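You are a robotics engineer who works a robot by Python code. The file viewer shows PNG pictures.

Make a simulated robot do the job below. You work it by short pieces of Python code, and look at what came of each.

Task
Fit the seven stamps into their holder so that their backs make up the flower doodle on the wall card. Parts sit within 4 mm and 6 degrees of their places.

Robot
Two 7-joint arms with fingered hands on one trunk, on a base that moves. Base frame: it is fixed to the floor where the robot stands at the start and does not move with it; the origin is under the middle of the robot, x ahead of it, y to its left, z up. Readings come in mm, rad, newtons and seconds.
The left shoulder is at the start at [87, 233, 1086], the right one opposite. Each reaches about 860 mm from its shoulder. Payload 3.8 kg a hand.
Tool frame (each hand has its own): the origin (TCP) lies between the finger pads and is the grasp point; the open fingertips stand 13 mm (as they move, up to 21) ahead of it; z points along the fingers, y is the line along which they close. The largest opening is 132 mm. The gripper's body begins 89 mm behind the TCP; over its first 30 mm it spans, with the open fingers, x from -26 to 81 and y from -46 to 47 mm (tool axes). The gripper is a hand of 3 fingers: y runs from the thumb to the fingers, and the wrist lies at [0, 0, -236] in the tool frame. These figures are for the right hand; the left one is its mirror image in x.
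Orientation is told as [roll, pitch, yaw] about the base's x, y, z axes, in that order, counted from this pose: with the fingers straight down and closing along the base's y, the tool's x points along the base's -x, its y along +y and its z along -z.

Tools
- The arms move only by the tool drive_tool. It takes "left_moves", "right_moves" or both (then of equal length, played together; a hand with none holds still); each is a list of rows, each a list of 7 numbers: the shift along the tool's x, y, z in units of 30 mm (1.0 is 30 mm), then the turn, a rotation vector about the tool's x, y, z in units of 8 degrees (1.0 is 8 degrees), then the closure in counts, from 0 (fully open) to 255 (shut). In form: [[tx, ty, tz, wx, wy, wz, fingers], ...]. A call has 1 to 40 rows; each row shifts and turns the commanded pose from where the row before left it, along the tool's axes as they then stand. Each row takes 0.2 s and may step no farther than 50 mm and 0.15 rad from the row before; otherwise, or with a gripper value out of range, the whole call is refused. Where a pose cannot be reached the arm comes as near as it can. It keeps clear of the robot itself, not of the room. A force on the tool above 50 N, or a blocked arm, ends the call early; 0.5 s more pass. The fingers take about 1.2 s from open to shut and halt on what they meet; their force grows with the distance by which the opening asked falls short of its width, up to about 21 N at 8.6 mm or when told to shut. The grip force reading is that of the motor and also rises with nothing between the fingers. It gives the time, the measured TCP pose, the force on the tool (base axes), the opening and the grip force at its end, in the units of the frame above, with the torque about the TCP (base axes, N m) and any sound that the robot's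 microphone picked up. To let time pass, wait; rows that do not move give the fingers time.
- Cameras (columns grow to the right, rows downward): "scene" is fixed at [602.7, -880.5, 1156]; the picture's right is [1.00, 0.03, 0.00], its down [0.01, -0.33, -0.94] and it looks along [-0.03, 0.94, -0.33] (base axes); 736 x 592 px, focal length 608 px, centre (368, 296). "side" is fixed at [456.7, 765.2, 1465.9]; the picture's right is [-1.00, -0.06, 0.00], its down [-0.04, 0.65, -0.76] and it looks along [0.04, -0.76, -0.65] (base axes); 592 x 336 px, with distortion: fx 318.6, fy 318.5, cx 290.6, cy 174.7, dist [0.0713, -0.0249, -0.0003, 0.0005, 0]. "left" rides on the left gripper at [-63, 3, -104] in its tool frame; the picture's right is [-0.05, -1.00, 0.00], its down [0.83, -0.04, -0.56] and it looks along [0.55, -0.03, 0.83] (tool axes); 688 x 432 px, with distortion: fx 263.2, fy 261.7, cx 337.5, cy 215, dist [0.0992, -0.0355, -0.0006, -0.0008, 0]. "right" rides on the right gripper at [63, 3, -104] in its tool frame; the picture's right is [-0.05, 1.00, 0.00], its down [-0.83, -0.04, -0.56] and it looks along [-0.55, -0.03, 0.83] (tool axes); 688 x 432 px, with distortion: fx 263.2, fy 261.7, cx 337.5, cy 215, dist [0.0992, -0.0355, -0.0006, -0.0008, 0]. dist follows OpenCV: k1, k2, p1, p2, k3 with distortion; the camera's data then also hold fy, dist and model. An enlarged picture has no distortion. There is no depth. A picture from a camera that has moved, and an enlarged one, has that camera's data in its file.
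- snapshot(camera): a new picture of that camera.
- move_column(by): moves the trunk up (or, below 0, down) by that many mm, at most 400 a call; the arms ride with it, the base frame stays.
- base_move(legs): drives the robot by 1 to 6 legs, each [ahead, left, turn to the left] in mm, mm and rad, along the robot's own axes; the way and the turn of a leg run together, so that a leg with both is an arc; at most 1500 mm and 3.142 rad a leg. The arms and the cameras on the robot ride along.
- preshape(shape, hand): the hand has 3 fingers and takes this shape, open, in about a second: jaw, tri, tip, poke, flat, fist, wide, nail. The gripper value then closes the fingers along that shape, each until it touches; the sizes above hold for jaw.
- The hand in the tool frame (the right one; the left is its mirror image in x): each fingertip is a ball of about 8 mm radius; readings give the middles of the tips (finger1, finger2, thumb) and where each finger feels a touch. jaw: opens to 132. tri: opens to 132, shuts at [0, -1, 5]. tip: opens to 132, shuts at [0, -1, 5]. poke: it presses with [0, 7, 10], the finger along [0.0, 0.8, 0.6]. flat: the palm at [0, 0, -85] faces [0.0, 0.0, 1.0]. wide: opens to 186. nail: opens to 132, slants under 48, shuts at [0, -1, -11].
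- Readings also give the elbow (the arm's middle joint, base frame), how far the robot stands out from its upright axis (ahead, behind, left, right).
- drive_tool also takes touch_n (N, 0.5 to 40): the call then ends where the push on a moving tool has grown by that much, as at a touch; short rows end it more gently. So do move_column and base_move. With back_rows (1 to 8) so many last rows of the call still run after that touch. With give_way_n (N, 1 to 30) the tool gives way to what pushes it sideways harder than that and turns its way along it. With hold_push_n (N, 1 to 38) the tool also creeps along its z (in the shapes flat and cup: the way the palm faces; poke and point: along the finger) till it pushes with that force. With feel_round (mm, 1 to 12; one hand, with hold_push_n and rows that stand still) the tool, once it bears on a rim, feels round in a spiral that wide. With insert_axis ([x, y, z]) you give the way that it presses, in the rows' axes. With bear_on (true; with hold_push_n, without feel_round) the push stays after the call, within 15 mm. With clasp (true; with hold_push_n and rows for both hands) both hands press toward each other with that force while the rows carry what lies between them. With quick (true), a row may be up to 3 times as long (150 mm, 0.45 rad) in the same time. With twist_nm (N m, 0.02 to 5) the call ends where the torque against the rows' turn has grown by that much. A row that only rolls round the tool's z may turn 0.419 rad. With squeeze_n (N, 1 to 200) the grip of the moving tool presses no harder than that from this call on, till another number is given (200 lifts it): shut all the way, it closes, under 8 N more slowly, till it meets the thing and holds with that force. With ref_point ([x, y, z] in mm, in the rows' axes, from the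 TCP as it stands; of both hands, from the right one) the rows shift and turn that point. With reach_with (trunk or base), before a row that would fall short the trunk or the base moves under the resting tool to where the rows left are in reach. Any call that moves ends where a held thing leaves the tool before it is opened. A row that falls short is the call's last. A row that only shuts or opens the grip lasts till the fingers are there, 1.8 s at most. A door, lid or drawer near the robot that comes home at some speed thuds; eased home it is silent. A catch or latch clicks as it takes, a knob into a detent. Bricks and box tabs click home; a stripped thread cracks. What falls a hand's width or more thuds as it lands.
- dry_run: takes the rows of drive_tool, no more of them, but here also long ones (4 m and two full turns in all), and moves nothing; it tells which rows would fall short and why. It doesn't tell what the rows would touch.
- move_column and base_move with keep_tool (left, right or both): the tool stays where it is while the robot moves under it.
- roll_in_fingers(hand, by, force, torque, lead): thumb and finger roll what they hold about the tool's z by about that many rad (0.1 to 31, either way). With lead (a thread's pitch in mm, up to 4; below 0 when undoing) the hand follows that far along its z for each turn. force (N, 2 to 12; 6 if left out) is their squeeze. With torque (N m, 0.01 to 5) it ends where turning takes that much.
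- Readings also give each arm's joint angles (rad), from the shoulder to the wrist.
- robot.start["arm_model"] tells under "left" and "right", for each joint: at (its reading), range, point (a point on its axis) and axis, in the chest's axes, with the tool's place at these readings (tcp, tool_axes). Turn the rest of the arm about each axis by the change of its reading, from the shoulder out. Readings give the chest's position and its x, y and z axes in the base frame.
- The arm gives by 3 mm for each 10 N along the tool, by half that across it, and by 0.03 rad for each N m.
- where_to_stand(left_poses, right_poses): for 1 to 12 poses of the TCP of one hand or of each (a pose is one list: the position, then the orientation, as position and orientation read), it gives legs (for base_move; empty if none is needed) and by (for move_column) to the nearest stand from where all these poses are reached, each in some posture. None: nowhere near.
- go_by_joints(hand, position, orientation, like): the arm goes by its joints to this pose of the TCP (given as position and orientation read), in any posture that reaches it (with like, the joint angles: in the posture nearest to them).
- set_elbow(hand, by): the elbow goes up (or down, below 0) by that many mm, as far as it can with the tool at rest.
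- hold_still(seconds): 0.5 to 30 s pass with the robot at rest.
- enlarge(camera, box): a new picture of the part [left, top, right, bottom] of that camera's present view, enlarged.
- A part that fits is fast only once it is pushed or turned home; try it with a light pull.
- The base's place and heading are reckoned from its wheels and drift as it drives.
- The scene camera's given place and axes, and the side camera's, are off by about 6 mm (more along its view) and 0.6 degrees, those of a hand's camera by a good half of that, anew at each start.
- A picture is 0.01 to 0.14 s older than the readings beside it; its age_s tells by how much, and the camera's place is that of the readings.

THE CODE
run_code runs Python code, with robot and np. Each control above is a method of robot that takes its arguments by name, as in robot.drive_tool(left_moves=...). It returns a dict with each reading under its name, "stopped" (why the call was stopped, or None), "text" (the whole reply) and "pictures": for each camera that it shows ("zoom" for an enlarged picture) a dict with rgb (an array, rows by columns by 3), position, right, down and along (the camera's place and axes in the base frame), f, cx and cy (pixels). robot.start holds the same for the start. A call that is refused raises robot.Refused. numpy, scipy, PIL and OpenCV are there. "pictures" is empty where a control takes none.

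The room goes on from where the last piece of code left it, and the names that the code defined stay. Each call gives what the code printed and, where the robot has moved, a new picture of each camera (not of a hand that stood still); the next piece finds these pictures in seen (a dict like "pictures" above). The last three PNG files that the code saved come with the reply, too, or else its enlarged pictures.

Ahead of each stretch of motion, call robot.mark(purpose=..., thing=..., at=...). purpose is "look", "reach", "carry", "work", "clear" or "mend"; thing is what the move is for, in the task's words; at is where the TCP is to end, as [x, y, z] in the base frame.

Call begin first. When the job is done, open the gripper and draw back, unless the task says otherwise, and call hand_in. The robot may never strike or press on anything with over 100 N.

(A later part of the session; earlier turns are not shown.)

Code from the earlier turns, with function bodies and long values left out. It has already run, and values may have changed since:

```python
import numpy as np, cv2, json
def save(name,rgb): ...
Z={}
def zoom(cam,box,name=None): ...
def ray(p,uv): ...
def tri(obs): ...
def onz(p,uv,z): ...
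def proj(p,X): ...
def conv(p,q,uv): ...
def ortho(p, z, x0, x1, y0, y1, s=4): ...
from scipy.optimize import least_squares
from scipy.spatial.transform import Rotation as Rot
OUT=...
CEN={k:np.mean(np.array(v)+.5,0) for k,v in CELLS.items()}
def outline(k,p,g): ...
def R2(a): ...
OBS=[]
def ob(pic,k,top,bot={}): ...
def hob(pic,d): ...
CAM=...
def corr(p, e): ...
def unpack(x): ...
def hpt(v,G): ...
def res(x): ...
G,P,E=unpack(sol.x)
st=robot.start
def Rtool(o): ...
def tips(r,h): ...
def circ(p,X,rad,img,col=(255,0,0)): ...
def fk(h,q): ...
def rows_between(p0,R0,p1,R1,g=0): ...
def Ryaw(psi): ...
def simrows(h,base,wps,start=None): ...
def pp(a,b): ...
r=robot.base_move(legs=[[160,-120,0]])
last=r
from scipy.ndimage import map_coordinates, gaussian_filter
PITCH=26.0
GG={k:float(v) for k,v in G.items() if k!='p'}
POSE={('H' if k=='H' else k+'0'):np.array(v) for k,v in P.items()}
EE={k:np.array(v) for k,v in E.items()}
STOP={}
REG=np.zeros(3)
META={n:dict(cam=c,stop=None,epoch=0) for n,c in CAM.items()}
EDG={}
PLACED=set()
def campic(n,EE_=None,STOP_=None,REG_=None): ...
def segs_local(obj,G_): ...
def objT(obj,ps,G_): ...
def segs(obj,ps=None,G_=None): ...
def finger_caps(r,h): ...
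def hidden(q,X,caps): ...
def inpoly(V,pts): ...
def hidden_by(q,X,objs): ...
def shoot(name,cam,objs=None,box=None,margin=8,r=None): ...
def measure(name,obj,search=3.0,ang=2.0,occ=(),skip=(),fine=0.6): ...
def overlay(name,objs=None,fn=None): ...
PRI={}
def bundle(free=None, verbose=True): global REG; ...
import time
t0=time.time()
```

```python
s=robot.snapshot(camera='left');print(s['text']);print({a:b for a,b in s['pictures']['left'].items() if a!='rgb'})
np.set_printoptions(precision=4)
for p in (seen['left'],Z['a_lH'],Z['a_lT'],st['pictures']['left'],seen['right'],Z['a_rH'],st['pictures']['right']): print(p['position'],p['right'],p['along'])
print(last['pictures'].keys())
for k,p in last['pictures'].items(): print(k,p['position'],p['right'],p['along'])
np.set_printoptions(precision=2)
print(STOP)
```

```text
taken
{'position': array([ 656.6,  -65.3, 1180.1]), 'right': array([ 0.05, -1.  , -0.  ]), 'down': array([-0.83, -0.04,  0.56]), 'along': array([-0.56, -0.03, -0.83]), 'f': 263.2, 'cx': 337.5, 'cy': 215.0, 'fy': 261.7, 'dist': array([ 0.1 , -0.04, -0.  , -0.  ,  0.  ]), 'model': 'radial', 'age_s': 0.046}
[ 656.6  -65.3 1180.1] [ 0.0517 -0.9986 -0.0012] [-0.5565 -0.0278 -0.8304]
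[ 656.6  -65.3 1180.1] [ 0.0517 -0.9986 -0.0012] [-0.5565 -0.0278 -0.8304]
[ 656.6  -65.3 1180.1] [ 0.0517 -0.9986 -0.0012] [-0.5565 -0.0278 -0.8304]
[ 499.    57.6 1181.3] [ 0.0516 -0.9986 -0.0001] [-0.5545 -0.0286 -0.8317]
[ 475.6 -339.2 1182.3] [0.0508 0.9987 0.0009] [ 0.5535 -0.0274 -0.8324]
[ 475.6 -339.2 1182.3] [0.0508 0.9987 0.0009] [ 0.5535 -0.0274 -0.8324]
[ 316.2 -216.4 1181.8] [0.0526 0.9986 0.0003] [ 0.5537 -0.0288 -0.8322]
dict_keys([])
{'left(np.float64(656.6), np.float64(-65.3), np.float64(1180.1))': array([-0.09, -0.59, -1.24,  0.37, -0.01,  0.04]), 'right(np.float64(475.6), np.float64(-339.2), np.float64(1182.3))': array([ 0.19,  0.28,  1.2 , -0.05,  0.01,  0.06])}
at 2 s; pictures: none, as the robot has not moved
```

```python
for n in ('lS','lholder'): META[n]['stop']='l0'
for n in ('rT','rnear','rholder'): META[n]['stop']='r0'
STOP['l0']=np.zeros(6);STOP['r0']=np.zeros(6)
def bundle(free=None,verbose=True,show=None):
    global REG
    blocks=[]
    if free is None:
        blocks+=[('G',k,np.array([GG[k]])) for k in GG]+[('E',k,EE[k]) for k in EE]+[('S',k,STOP[k]) for k in STOP]+[('R',0,REG)]
    used={o for n,o in EDG}|{'H'}|{k+'0' for k in OUT}
    blocks+=[('P',k,POSE[k]) for k in (free or [k for k in POSE if k in used])]
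    ix={};i=0
    for t,k,v in blocks: ix[(t,k)]=np.arange(i,i+len(v));i+=len(v)
    x0=np.concatenate([b[2] for b in blocks]).astype(float)
    def get(x):
        D={'G':dict(GG),'E':dict(EE),'S':dict(STOP),'R':{0:REG},'P':dict(POSE)}
        for (t,k),s in ix.items(): D[t][k]=x[s][0] if t=='G' else x[s]
        return D
    terms=[]
    rob=lambda r:r/(1+(r/1.5)**2)**.35
    def deps(n,o): return [('G',k) for k in GG]+[('E',META[n]['cam']),('S',META[n]['stop']),('R',0),('P',o)]
    def mk_edge(n,o,gi,uv):
        def f(D):
            q=campic(n,D['E'],D['S'],D['R'][0]);S3=segs(o,D['P'][o],D['G']);S2=proj(q,S3)[gi]
            t=S2[:,1]-S2[:,0];t/=np.linalg.norm(t,axis=1)[:,None];d=uv-S2[:,0]
            dist=(S3.reshape(-1,3).mean(0)-q['position'])@q['along']
            return rob((t[:,0]*d[:,1]-t[:,1]*d[:,0])/np.hypot(1.0,.3*q['f']/dist))
        return f
    for (n,o),(gi,uv) in EDG.items():
        if (free is None or o in free) and len(gi): terms.append(((n,o),mk_edge(n,o,gi,uv),deps(n,o)))
    if free is None:
        grp={}
        for o in OBS: grp.setdefault((o[0],o[1]),[]).append(o)
        def mk_pts(n,k,L):
            o='H' if k=='H' else k+'0';uv=np.array([l[4] for l in L])
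            def f(D):
                G_=D['G'];q=campic(n,D['E'],D['S'],D['R'][0]);ps=D['P'][o]
                if k=='H': X=np.array([np.r_[hpt(l[2],G_)] for l in L])
                else:
                    V=outline(k,PITCH,G_['g']);X=np.array([np.r_[V[OUT[k].index(l[2])],G_['zt']-(G_['hb'] if l[3]=='b' else 0)] for l in L])
                X[:,:2]=X[:,:2]@R2(np.radians(ps[2])).T+ps[:2]
                return rob((proj(q,X)-uv).ravel()/1.2)
            return ((n,o,'pts'),f,deps(n,o))
        terms+=[mk_pts(n,k,L) for (n,k),L in grp.items()]
        for c in EE:
            s=(1 if c in('scene','side') else .6)*np.array([4,4,8,.4,.4,.4]);terms.append((('pri',c),lambda D,c=c,s=s:D['E'][c]/s,[('E',c)]))
        for c in STOP: terms.append((('pri',c),lambda D,c=c:D['S'][c]/np.array([.6,.6,.6,.12,.12,.12]),[('S',c)]))
        terms.append((('pri','reg'),lambda D:D['R'][0]/np.array([3,3,.3]),[('R',0)]))
    for k,(f,dp) in PRI.items():
        if any(d in ix for d in dp): terms.append((('pri',k),f,dp))
    def fun(x):
        D=get(x);return np.concatenate([t[1](D) for t in terms])
    def jac(x):
        D=get(x);r0=[t[1](D) for t in terms];o=np.r_[0,np.cumsum([len(a) for a in r0])];J=np.zeros((o[-1],len(x)))
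        for key,s in ix.items():
            ts=[j for j,t in enumerate(terms) if key in t[2]]
            for i in s:
                y=x.copy();y[i]+=1e-4;D1=get(y)
                for j in ts: J[o[j]:o[j+1],i]=(terms[j][1](D1)-r0[j])/1e-4
        return J
    so=least_squares(fun,x0,jac=jac,max_nfev=15,x_scale='jac',ftol=1e-5)
    D=get(so.x);sd=np.sqrt(np.diag(np.linalg.pinv(so.jac.T@so.jac)))
    GG.update(D['G']);EE.update(D['E']);STOP.update(D['S']);POSE.update(D['P']);REG=D['R'][0]
    if verbose:
        if free is None: print({k:round(float(v),2) for k,v in GG.items()},'sd zt',round(sd[ix[('G','zt')]][0],2),'reg',REG)
        for (t,k),s in ix.items():
            if t in'EP' and (show is None or k in show): print(k,so.x[s],'+-',sd[s])
        print('rms',[(t[0][:2],round(float(np.sqrt(np.mean(t[1](D)**2))),1)) for t in terms if np.sqrt(np.mean(t[1](D)**2))>1.0])
bundle()
# ---- motion helpers: the commanded pose is tracked as position, yaw (deg), closure
CMD={'left':dict(p=np.array([594.4,-67.5,1076.6]),psi=0.,g=0.),'right':dict(p=np.array([538.4,-343.7,1079.2]),psi=0.,g=0.)}
def path(h,wps,n=None,v=40.,w=7.5):
    # wps: [x,y,z,psi,g]; rounded polyline, eased at both ends
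    c=CMD[h];W=np.array([np.r_[c['p'],c['psi'],c['g']]]+[list(a) for a in wps],float)
    d=np.diff(W,axis=0);cost=np.maximum.reduce([np.linalg.norm(d[:,:3],axis=1)/v,np.abs(d[:,3])/w,np.full(len(d),1e-3)])
    s=np.r_[0,np.cumsum(cost)];n=n or max(2,int(np.ceil(s[-1]+1.5)))
    sp=np.minimum(1,np.minimum(np.arange(n)+1,n-np.arange(n))/2.5);u=np.r_[0,np.cumsum(sp)]/sp.sum()*s[-1]
    Q=np.stack([np.interp(u,s,W[:,k]) for k in range(5)],1)
    if len(W)>2: Q[1:-1,:4]=.2*Q[:-2,:4]+.6*Q[1:-1,:4]+.2*Q[2:,:4]
    return Q
def torows(Q): return [[float(x) for x in rows_between(a[:3],Ryaw(a[3]),b[:3],Ryaw(b[3]),min(255,max(0,b[4])))] for a,b in zip(Q[:-1],Q[1:])]
def brief(r,h):
    print(h,'pos',r[h+'_position'],'rpy',np.degrees(r[h+'_orientation']),'F',r[h+'_contact_force'],'open',r[h+'_opening'],'grip',r[h+'_finger_force'],'tips',r[h+'_fingertips'],'| cmd',CMD[h]['p'],round(CMD[h]['psi'],2),'stopped',r['stopped'])
def go(left=None,right=None,n=None,v=40.,w=7.5,dry=False,**kw):
    global last
    wp={h:a for h,a in(('left',left),('right',right)) if a is not None}
    n=n or max(len(path(h,a,v=v,w=w))-1 for h,a in wp.items())
    Q={h:path(h,a,n,v,w) for h,a in wp.items()};mv={h+'_moves':torows(q) for h,q in Q.items()}
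    if dry: print(n,robot.dry_run(**mv)['text']);return
    r=robot.drive_tool(**mv,**kw);last=r
    for h,q in Q.items():
        CMD[h]=dict(p=q[-1,:3].copy(),psi=q[-1,3],g=q[-1,4])
        if r['stopped']: CMD[h]['p']=np.array(r[h+'_position']);print(r['text'])
        brief(r,h)
    return r
def cell(k,R,C): return np.array([-(R-CEN[k][0])*PITCH,-(C-CEN[k][1])*PITCH])
def at(ps,loc): return ps[:2]+R2(np.radians(ps[2]))@loc
def target(k,da=0,db=0):
    return np.r_[at(POSE['H'],np.array([(2.5-CEN[k][0])*PITCH+da,(3-CEN[k][1])*PITCH+db])),POSE['H'][2]]
gL=cell('L',3.4,0.5);pL=at(POSE['L0'],gL);print(pL,target('L'))
go(left=[[pL[0],pL[1],900,-16,150],[pL[0],pL[1],850,-16,150]],right=[[690,-480,960,40,0]],dry=True)
```

```text
{'g': 0.55, 'zt': 799.82, 'hb': 19.63, 'zr': 793.68, 'zf': 784.16, 'z0': 778.42, 'ia': 65.5, 'ib': 78.71, 'w': 11.72, 'bs': 26.0} sd zt 2.04 reg [-3.12 -0.82  0.08]
scene [-3.04  2.33  1.84 -0.21  0.52 -0.1 ] +- [2.4  2.05 2.03 0.02 0.12 0.06]
side [  3.98   0.38 -10.64   0.17   0.01  -0.18] +- [2.68 2.33 2.6  0.1  0.12 0.14]
left [ 3.26 -1.93  2.54 -0.23  0.18  0.35] +- [1.68 1.8  1.98 0.12 0.11 0.12]
right [ 2.73  2.06 -3.86 -0.14  0.07 -0.13] +- [1.68 1.78 1.98 0.1  0.11 0.12]
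H [ 524.32 -220.41    7.06] +- [1.73 1.67 0.14]
I0 [ 644.22 -379.57   79.08] +- [1.78 1.72 0.19]
U0 [ 750.16 -359.12  184.85] +- [1.77 1.76 0.17]
O0 [ 772.19 -255.85   96.62] +- [1.75 1.77 0.22]
L0 [ 665.76 -130.76  -16.02] +- [1.74 1.7  0.24]
P0 [556.55  83.04 -87.02] +- [1.86 1.71 0.18]
T0 [579.23 259.95 205.8 ] +- [2.06 1.8  0.17]
S0 [511.93 388.49 204.3 ] +- [2.26 1.9  0.22]
rms [(('pri', 'left'), 1.0)]
[ 676.3  -127.03] [ 484.88 -166.34    7.06]
8 every row is in reach
left fingertips at the last pose, as now bent (base frame): [[708.0, -60.0, 845.0], [685.0, -53.0, 845.0], [655.0, -200.0, 846.0]]
right fingertips at the last pose, as now bent (base frame): [[632.0, -429.0, 955.0], [651.0, -414.0, 955.0], [737.0, -536.0, 956.0]]
at 2 s; pictures: scene, side
```

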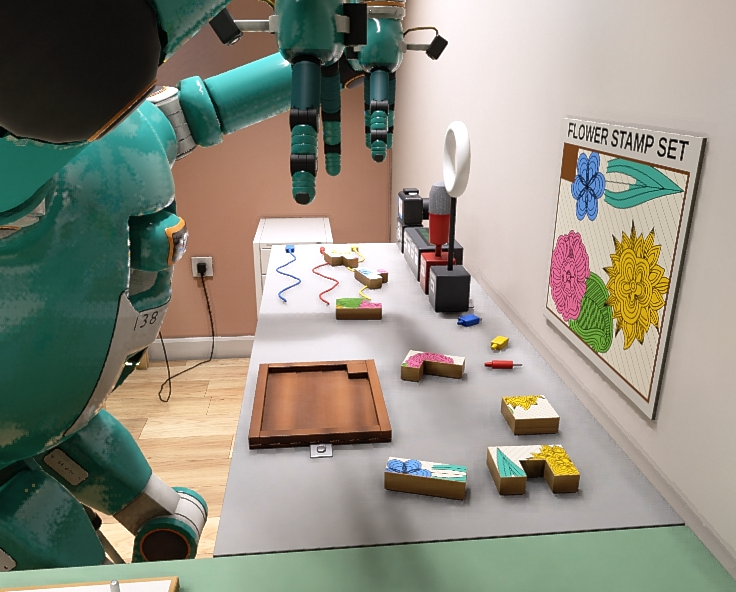

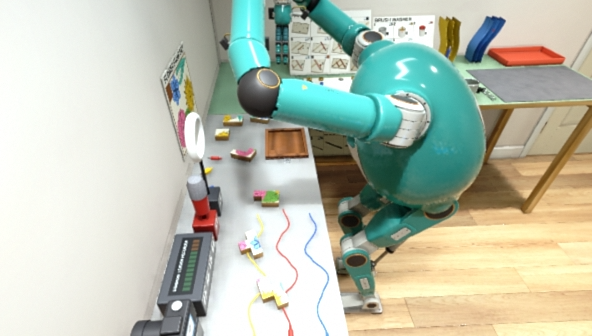

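```python
robot.mark(purpose="reach",thing="pink L-shaped stamp",at=[float(pL[0]),float(pL[1]),845])
r=go(left=[[pL[0],pL[1],900,-16,155],[pL[0],pL[1],845,-16,155]],right=[[700,-480,960,35,0]],n=11)
shoot('b_lL','left',['L0'],margin=15);measure('b_lL','L0',5);overlay('b_lL')
shoot('b_lH','left',['H']);measure('b_lH','H',5);overlay('b_lH')
shoot('b_sF','scene',box=[385,270,505,390]);img=Z['b_sF']['rgb'].copy()
for X in tips(r,'left'): circ(campic('b_sF'),X,8,img)
save('b_sF.png',img)
```

```text
left pos [675.7, -128.4, 845.6] rpy [ -0.06   0.23 -15.93] F [-0.4, -1.1, -0.1] open 50.3 grip 0.1 tips [[-12.2, 33.1, 4.8], [12.2, 33.1, 4.8], [0.5, -33.6, 3.7]] | cmd [ 676.3  -127.03  845.  ] -16.0 stopped None
right pos [700.0, -478.8, 958.3] rpy [ 0.06 -0.17 35.12] F [-0.4, -0.6, 0.1] open 131.9 grip 0.0 tips [[11.9, 74.8, 5.2], [-11.4, 74.2, 5.3], [0.1, -74.8, 4.3]] | cmd [ 700. -480.  960.] 35.0 stopped None
b_lL L0 shift [0.55 0.4  0.2 ] points 66 of 68
b_lH H shift [ 0.4  -0.35  0.2 ] points 185 of 262
at 5 s; pictures: scene, right, left, side, b_lL.png, b_lH.png, b_sF.png
```

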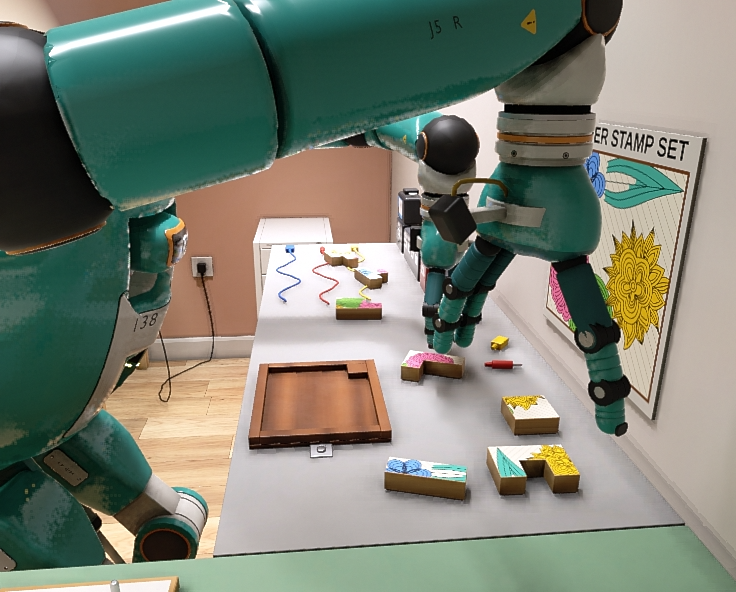

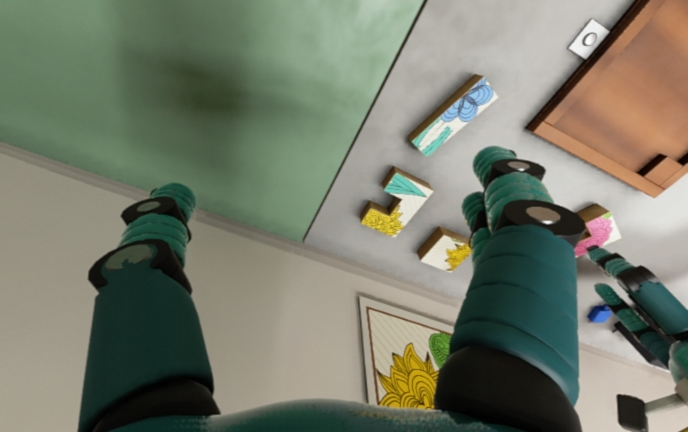

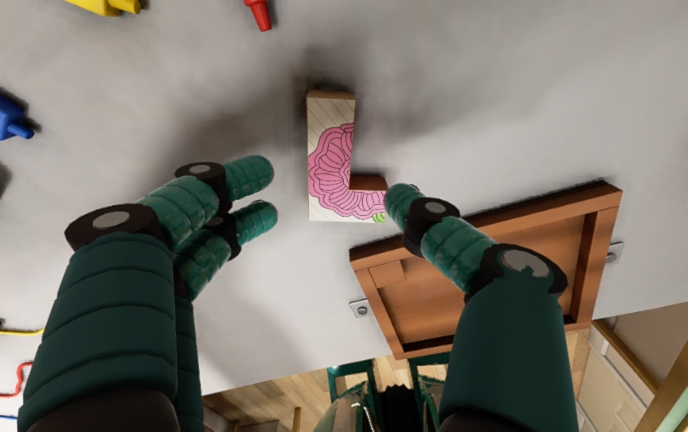

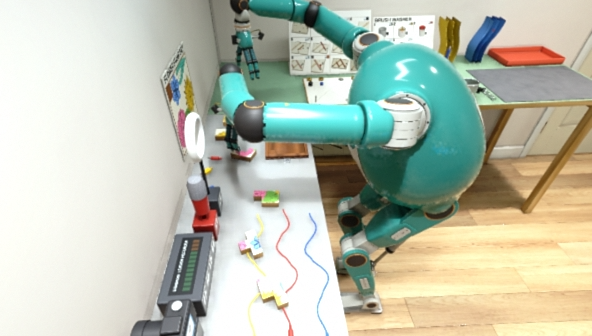

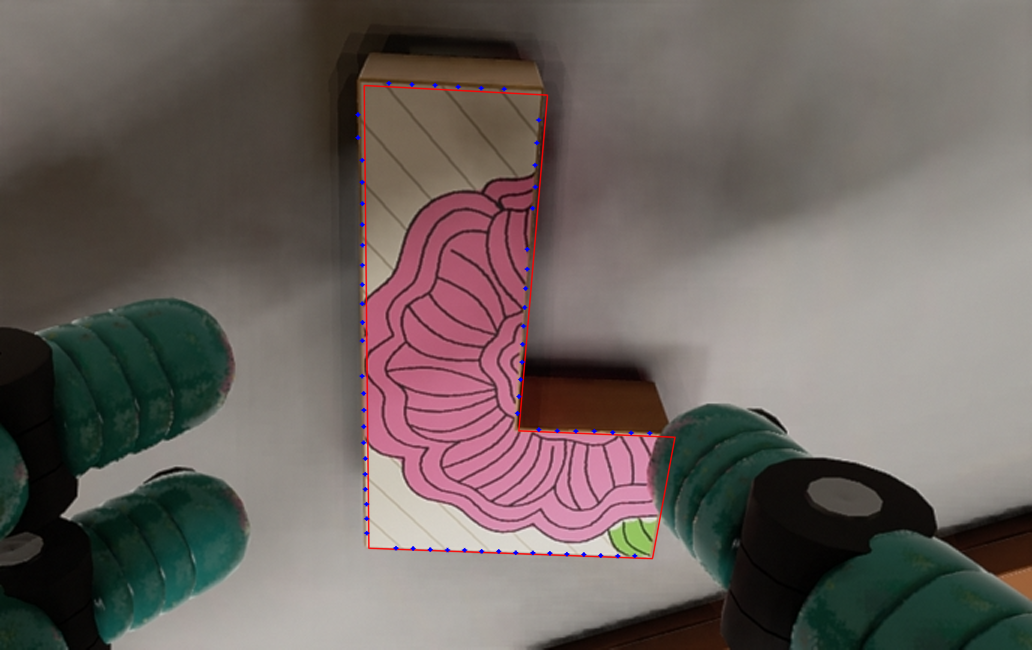

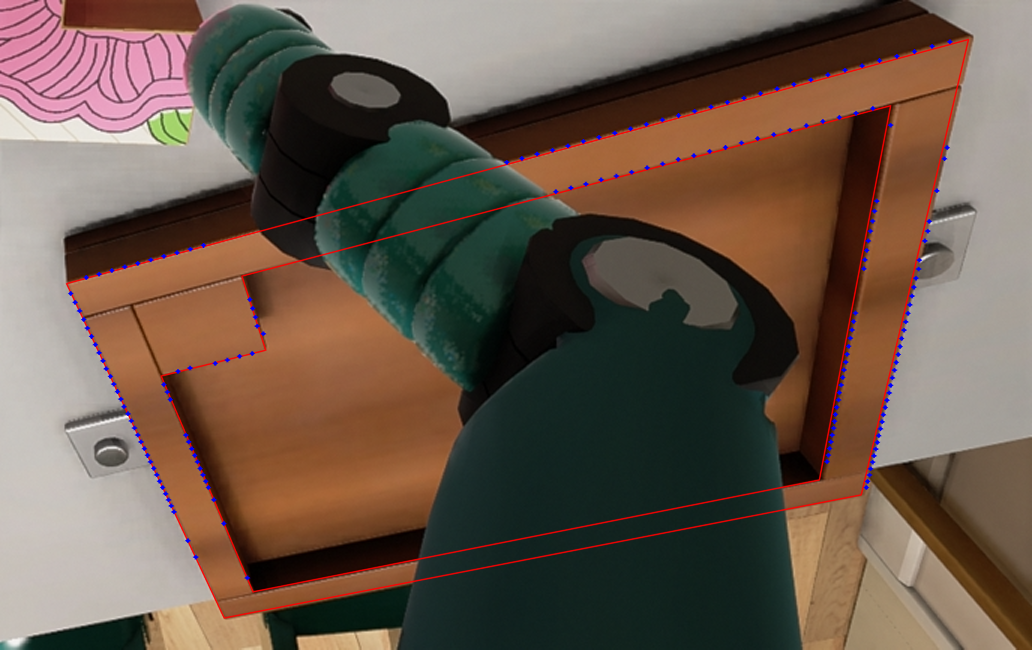

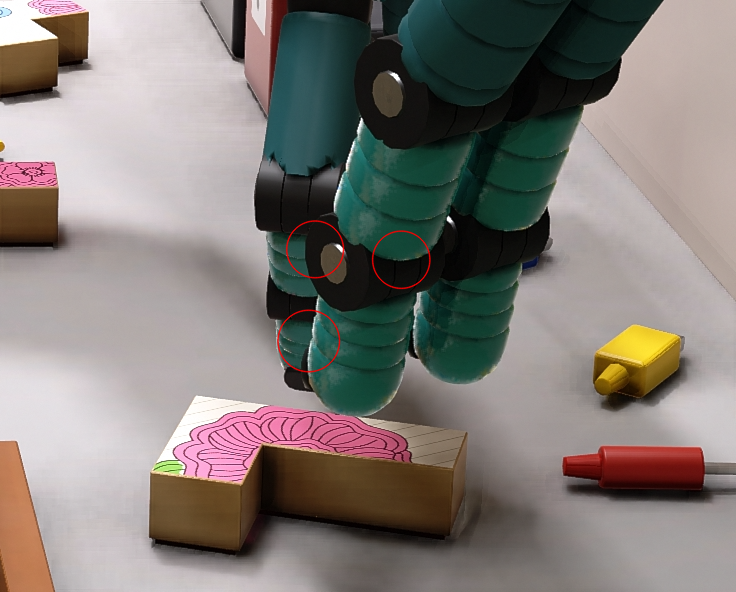

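```python
shoot('b_rI','right',['I0','U0']);measure('b_rI','I0',4);measure('b_rI','U0',4)
shoot('b_rH','right',['H']);measure('b_rH','H',4)
bundle()
def tipshow(n,cam,box,h):
    shoot(n,cam,box=box);img=Z[n]['rgb'].copy();q=campic(n)
    for X in tips(last,h):
        d=X-q['position'];L=np.linalg.norm(d);d/=L;u=np.cross(d,[0,0,1]);u/=np.linalg.norm(u);v=np.cross(d,u)
        a=np.linspace(0,2*np.pi,60);uv=proj(q,X+8*(np.outer(np.cos(a),u)+np.outer(np.sin(a),v)))
        cv2.polylines(img,[np.round(uv*8).astype(np.int32)],True,(255,0,0),1,cv2.LINE_AA,3)
    save(n+'.png',img)
tipshow('b_lF','left',[210,130,450,260],'left')
tipshow('b_sF2','scene',[410,280,640,445],'right')
tipshow('b_dF','side',[205,115,275,170],'left')
```

```text
b_rI I0 shift [-0.55  0.35 -0.  ] points 58 of 60
b_rI U0 shift [-0.4   0.35 -0.  ] points 86 of 87
b_rH H shift [-0.25  0.05 -0.2 ] points 195 of 202
{'g': 0.55, 'zt': 799.73, 'hb': 19.63, 'zr': 793.56, 'zf': 784.06, 'z0': 778.35, 'ia': 65.52, 'ib': 78.77, 'w': 11.64, 'bs': 26.07} sd zt 2.0 reg [-3.1  -0.69  0.09]
scene [-3.04  2.75  1.38 -0.2   0.52 -0.12] +- [2.04 1.93 1.64 0.02 0.11 0.05]
side [ 4.02  0.08 -9.78  0.18  0.01 -0.2 ] +- [2.44 2.23 2.28 0.09 0.12 0.14]
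left [ 3.99 -1.51  3.07 -0.16  0.17  0.36] +- [1.18 1.44 1.82 0.1  0.1  0.11]
right [ 1.75  2.11 -3.55 -0.14  0.12 -0.15] +- [1.2  1.42 1.82 0.08 0.1  0.11]
H [ 524.44 -220.97    7.07] +- [1.13 1.17 0.13]
I0 [ 644.33 -379.95   79.1 ] +- [1.14 1.13 0.17]
U0 [ 750.26 -359.46  184.89] +- [1.13 1.14 0.15]
O0 [ 772.24 -256.19   96.66] +- [1.12 1.13 0.2 ]
L0 [ 665.69 -131.14  -15.8 ] +- [1.13 1.13 0.18]
P0 [556.49  82.49 -86.98] +- [1.32 1.21 0.17]
T0 [579.09 259.43 205.83] +- [1.56 1.29 0.16]
S0 [511.74 387.88 204.33] +- [1.77 1.41 0.21]
rms [(('pri', 'left'), 1.1)]
at 5 s; pictures: b_lF.png, b_sF2.png, b_dF.png
```

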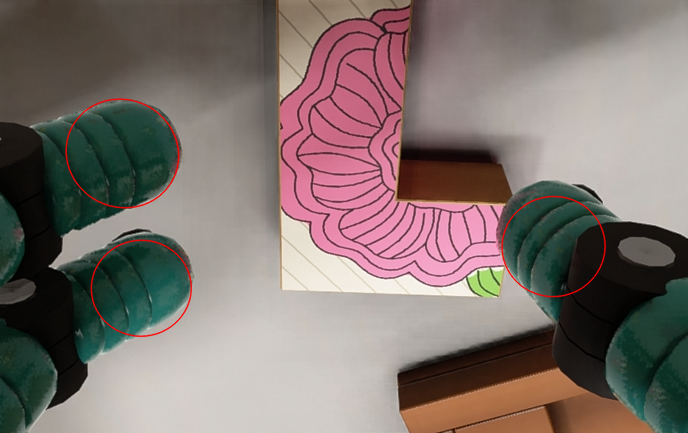

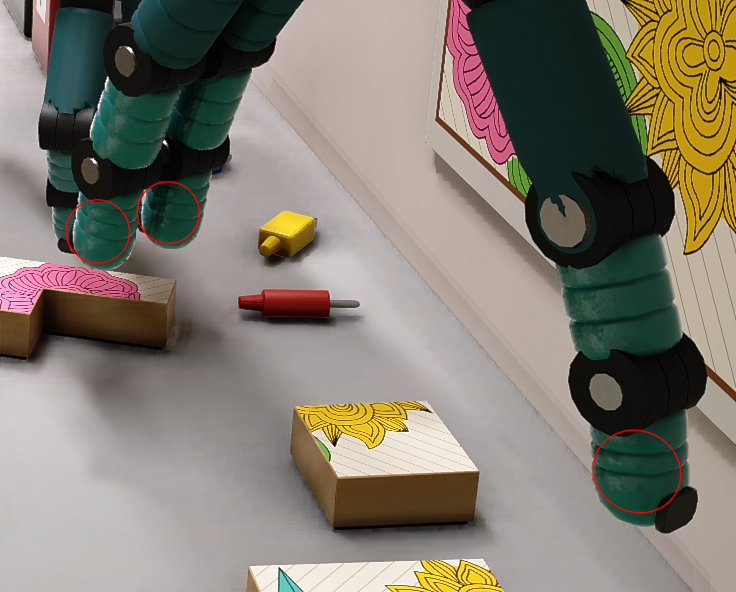

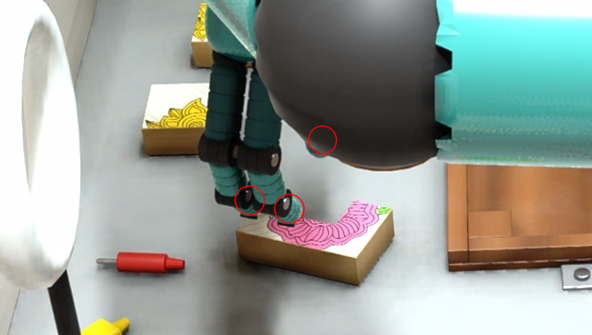

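```python
PRI['zt']=(lambda D:np.array([(D['G']['zt']-801.8)/.7]),[('G','zt')])
bundle(show=['H','L0'])
def hold(h,g,n=1,**kw):
    global last
    r=robot.drive_tool(**{h+'_moves':[[0,0,0,0,0,0,g]]*n},**kw);last=r;CMD[h]['g']=g;brief(r,h);return r
pL=at(POSE['L0'],gL);psi=POSE['L0'][2]
robot.mark(purpose="reach",thing="pink L-shaped stamp",at=[float(pL[0]),float(pL[1]),801])
r=go(left=[[pL[0],pL[1],801,psi,172]],n=5)
r=hold('left',255,squeeze_n=12)
print(r['text'])
POSE['Lg']=POSE['L0'].copy()
shoot('c_lL','left',['Lg'],margin=15);measure('c_lL','Lg',4,4);bundle(['Lg']);overlay('c_lL')
```

```text
{'g': 0.56, 'zt': 801.58, 'hb': 19.63, 'zr': 795.4, 'zf': 785.9, 'z0': 780.19, 'ia': 65.51, 'ib': 78.76, 'w': 11.64, 'bs': 26.07} sd zt 0.66 reg [-3.05 -0.69  0.09]
H [ 524.49 -220.98    7.07] +- [1.13 1.17 0.13]
L0 [ 665.74 -131.19  -15.81] +- [1.13 1.13 0.18]
rms [(('pri', 'left'), 1.0)]
left pos [675.8, -127.6, 800.3] rpy [ -0.17   0.23 -15.81] F [0.0, 0.3, -0.2] open 43.4 grip 0.0 tips [[-12.1, 28.5, 5.4], [12.3, 29.4, 5.1], [0.0, -29.6, 3.8]] | cmd [ 676.26 -127.42  801.  ] -15.81 stopped None
left pos [675.5, -127.5, 800.2] rpy [ -0.17   0.23 -15.81] F [-0.1, 0.8, 0.0] open 23.1 grip 12.6 tips [[-11.9, 18.7, 5.2], [11.8, 19.2, 5.1], [0.2, -19.0, 3.6]] | cmd [ 676.26 -127.42  801.  ] -15.81 stopped None
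clock: 7.6
left_position: [675.5, -127.5, 800.2]
left_orientation: [-0.003, 0.004, -0.276]
left_contact_force: [-0.1, 0.8, 0.0]
left_mean force: [-0.06, 0.13, 0.24]
left_wrist_torque: [-0.01, 0.02, 0.01]
left_opening: 23.1
left_finger_force: 12.6
left_shape: jaw
left_fingertips: [[-11.9, 18.7, 5.2], [11.8, 19.2, 5.1], [0.2, -19.0, 3.6]]
left_touch: [[-11.1, 12.0, 4.8], [12.4, 13.1, 4.8], [0.1, -13.4, 4.3]]
left_joint angles: [1.962, 0.625, -1.41, 1.494, -1.562, 1.447, -0.555]
left_elbow: [567.9, 149.6, 1073.2]
right_position: [700.1, -479.0, 958.2]
right_orientation: [0.0, -0.002, 0.608]
right_contact_force: [0.0, -0.2, 0.3]
right_mean force: [0.2, 0.2, -0.03]
right_wrist_torque: [-0.01, -0.03, 0.0]
right_opening: 131.9
right_finger_force: 0.0
right_shape: jaw
right_fingertips: [[11.9, 74.8, 5.2], [-11.4, 74.2, 5.3], [0.1, -74.8, 4.3]]
right_joint angles: [1.82, 1.445, -1.033, 1.553, 1.716, -1.778, -1.611]
right_elbow: [439.1, -611.0, 1129.8]
left joints allow a turn about the tool's z of: [2.443, -3.491]
trunk travel left (down, up): [-375.0, 107.0]
robot x, y, heading: [159.8, -123.3, -0.002]
stands out: [606.0, 280.0, 333.0, 556.0]
chest position: [199.6, -121.8, 1072.1]
chest axes: [[0.8913, 0.0, -0.4533], [0.0, 1.0, 0.0], [0.4533, 0.0, 0.8913]]
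c_lL Lg shift [-1.  -1.3 -0.2] points 29 of 29
Lg [ 664.78 -132.51  -15.86] +- [0.11 0.36 0.58]
rms []
at 8 s; pictures: scene, left, side, c_lL.png
```

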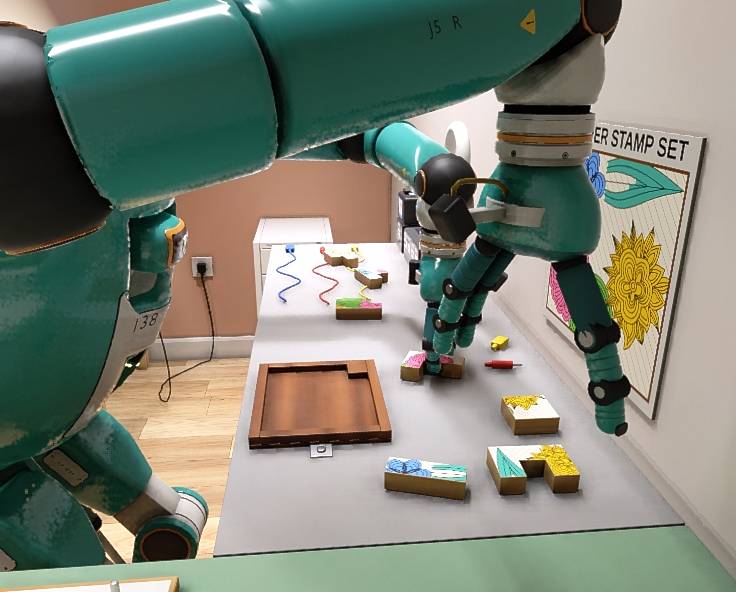

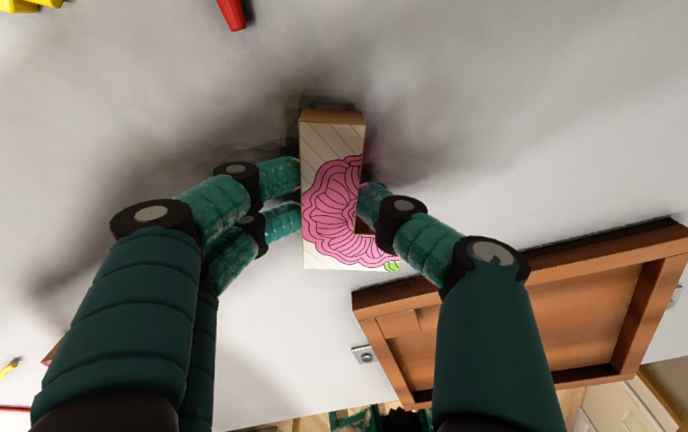

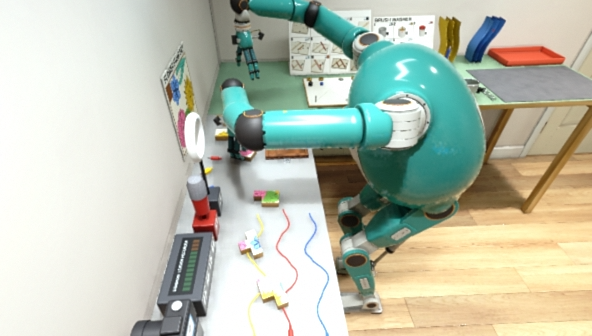

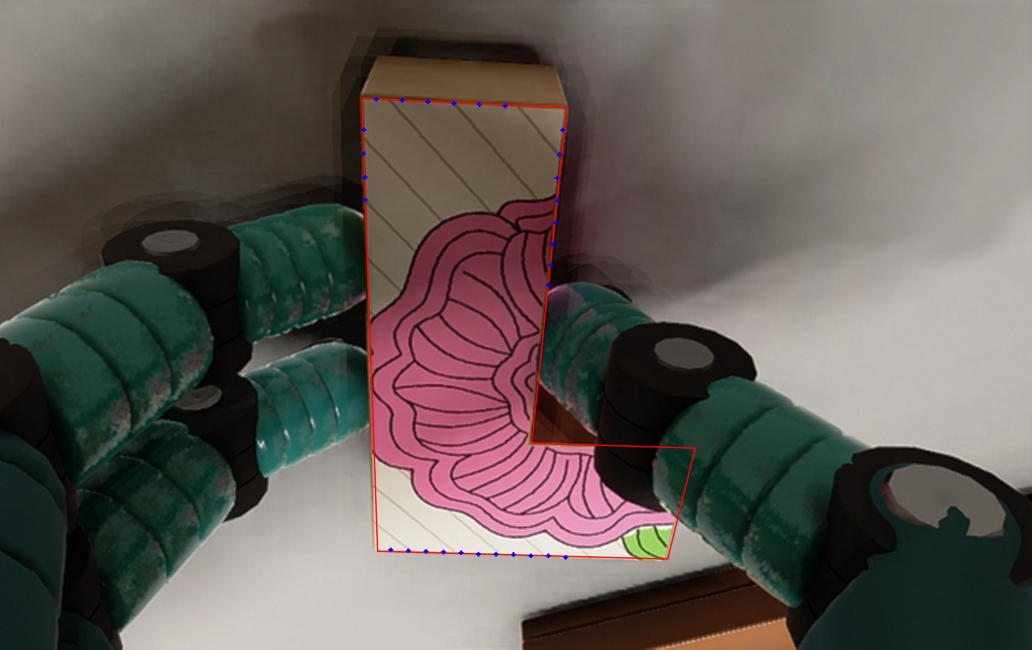

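```python
def finger_caps(r,h):
    R=Rtool(r[h+'_orientation']);p=np.array(r[h+'_position']);C=[]
    for t in np.array(r[h+'_fingertips']):
        s=np.sign(t[1]) if abs(t[1])>3 else 1;ay=abs(t[1])
        k=[t+[0,s*1,0],np.array([t[0],s*(ay*.83+14),-13]),np.array([t[0],s*(ay*.62+30),-42]),np.array([t[0],s*33,-95])]
        for a,b,ra in zip(k[:-1],k[1:],(7.5,12,15)): C.append((p+R@a,p+R@b,ra))
    return C
META['c_lL']['caps']=finger_caps(last,'left')
measure('c_lL','Lg',1.5,1.5)
shoot('c_lH','left',['H']);measure('c_lH','H',3)
POSE['Lg']=POSE['Lg'];bundle(show=['Lg','H'])
def camT(q): return np.array([q['right'],q['down'],q['along']]).T,np.array(q['position'])
def carry_pose(pic0,obj0,pic1,D=None):
    D=D or {'G':GG,'E':EE,'S':STOP,'R':{0:REG},'P':POSE}
    A0,o0=camT(campic(pic0,D['E'],D['S'],D['R'][0]));A1,o1=camT(campic(pic1,D['E'],D['S'],D['R'][0]))
    R,t=objT(obj0,D['P'][obj0],D['G']);R=A1@A0.T@R;t=o1+A1@A0.T@(t-o0)
    e=Rot.from_matrix(R).as_euler('xyz',degrees=True);return np.array([t[0],t[1],e[2],t[2],e[0],e[1]])
def wrap(a): return (a+180)%360-180
def link(pic0,obj0,pic1,obj1,s=(.3,.3,.3,.25,.4,.4)):
    POSE[obj1]=carry_pose(pic0,obj0,pic1)
    def f(D):
        d=D['P'][obj1]-carry_pose(pic0,obj0,pic1,D);d[2]=wrap(d[2]);return d/np.array(s)
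    PRI[obj1]=(f,[('P',obj0),('P',obj1),('S',META[pic0]['stop']),('S',META[pic1]['stop']),('E',META[pic0]['cam']),('G','zt')])
def cmd_for(h,now,goal,turn=None):
    c=CMD[h];d=wrap(goal[2]-now[2])
    if turn is not None: d=d+360*round((turn-d)/360)
    return np.r_[goal[:2]+R2(np.radians(d))@(c['p'][:2]-now[:2])],c['psi']+d
xy,psi=cmd_for('left',POSE['Lg'],target('L'));print(xy,psi)
robot.mark(purpose="carry",thing="pink L-shaped stamp",at=[float(xy[0]),float(xy[1]),805])
p=CMD['left']['p']
r=go(left=[[p[0],p[1],845,CMD['left']['psi'],255],[xy[0],xy[1],848,psi,255],[xy[0],xy[1],821,psi,255]],v=25)
shoot('d_lH','left',['H']);link('c_lL','Lg','d_lH','Lh')
shoot('d_lL','left',['Lh'],margin=22);shoot('d_sL','scene',['Lh','H'],margin=4)
measure('d_lH','H',3,occ=['Lh']);measure('d_lL','H',3,occ=['Lh']);measure('d_lL','Lh',2);measure('d_sL','Lh',3);measure('d_sL','H',2,occ=['Lh'])
bundle(show=['H','Lg','Lh','left']);print(target('L'),carry_pose('c_lL','Lg','d_lH'))
overlay('d_lH');overlay('d_lL');overlay('d_sL')
```

```text
c_lL Lg shift [-0.   0.3 -0.3] points 60 of 61
c_lH H shift [-0.3  0.3 -0. ] points 242 of 259
{'g': 0.56, 'zt': 801.58, 'hb': 19.63, 'zr': 795.39, 'zf': 785.9, 'z0': 780.19, 'ia': 65.52, 'ib': 78.76, 'w': 11.65, 'bs': 26.06} sd zt 0.66 reg [-3.1  -0.57  0.08]
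H [ 524.34 -220.88    7.04] +- [1.09 1.14 0.12]
Lg [ 664.9  -131.98  -16.17] +- [1.12 1.11 0.22]
rms [(('pri', 'left'), 1.0)]
[ 493.55 -158.13] 7.406550337643244
left pos [492.4, -159.6, 820.9] rpy [-0.06  0.06  7.39] F [-0.9, 0.2, -0.5] open 22.1 grip 11.6 tips [[-12.3, 18.6, 5.0], [12.2, 18.0, 5.5], [0.2, -19.0, 3.6]] | cmd [ 493.55 -158.13  821.  ] 7.41 stopped None
d_lH H shift [-0.6  -0.45 -0.  ] points 103 of 124
d_lL H shift [-0.9 -0.3 -0. ] points 24 of 31
d_lL Lh shift [ 0.1  -0.05 -0.  ] points 61 of 62
d_sL Lh shift [0.6  1.05 0.4 ] points 42 of 56
d_sL H shift [-0.2 -0.2 -0. ] points 325 of 327
{'g': 0.56, 'zt': 801.6, 'hb': 19.65, 'zr': 795.3, 'zf': 785.82, 'z0': 780.16, 'ia': 65.64, 'ib': 78.84, 'w': 11.67, 'bs': 26.1} sd zt 0.66 reg [-3.32 -0.48  0.08]
left [ 4.18 -0.67  1.35 -0.18  0.16  0.37] +- [1.02 0.98 0.86 0.07 0.09 0.1 ]
H [ 524.01 -221.26    7.05] +- [1.02 1.04 0.12]
Lg [ 664.9  -132.36  -16.16] +- [1.07 1.01 0.2 ]
Lh [ 484.2  -167.34    7.16  821.59    0.24   -0.36] +- [1.05 1.08 0.2  0.67 0.21 0.18]
rms [(('pri', 'left'), 1.0)]
[ 484.58 -167.19    7.05] [ 484.08 -167.29    7.12  821.35    0.33   -0.08]
at 11 s; pictures: scene, left, side, d_lH.png, d_lL.png, d_sL.png
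```

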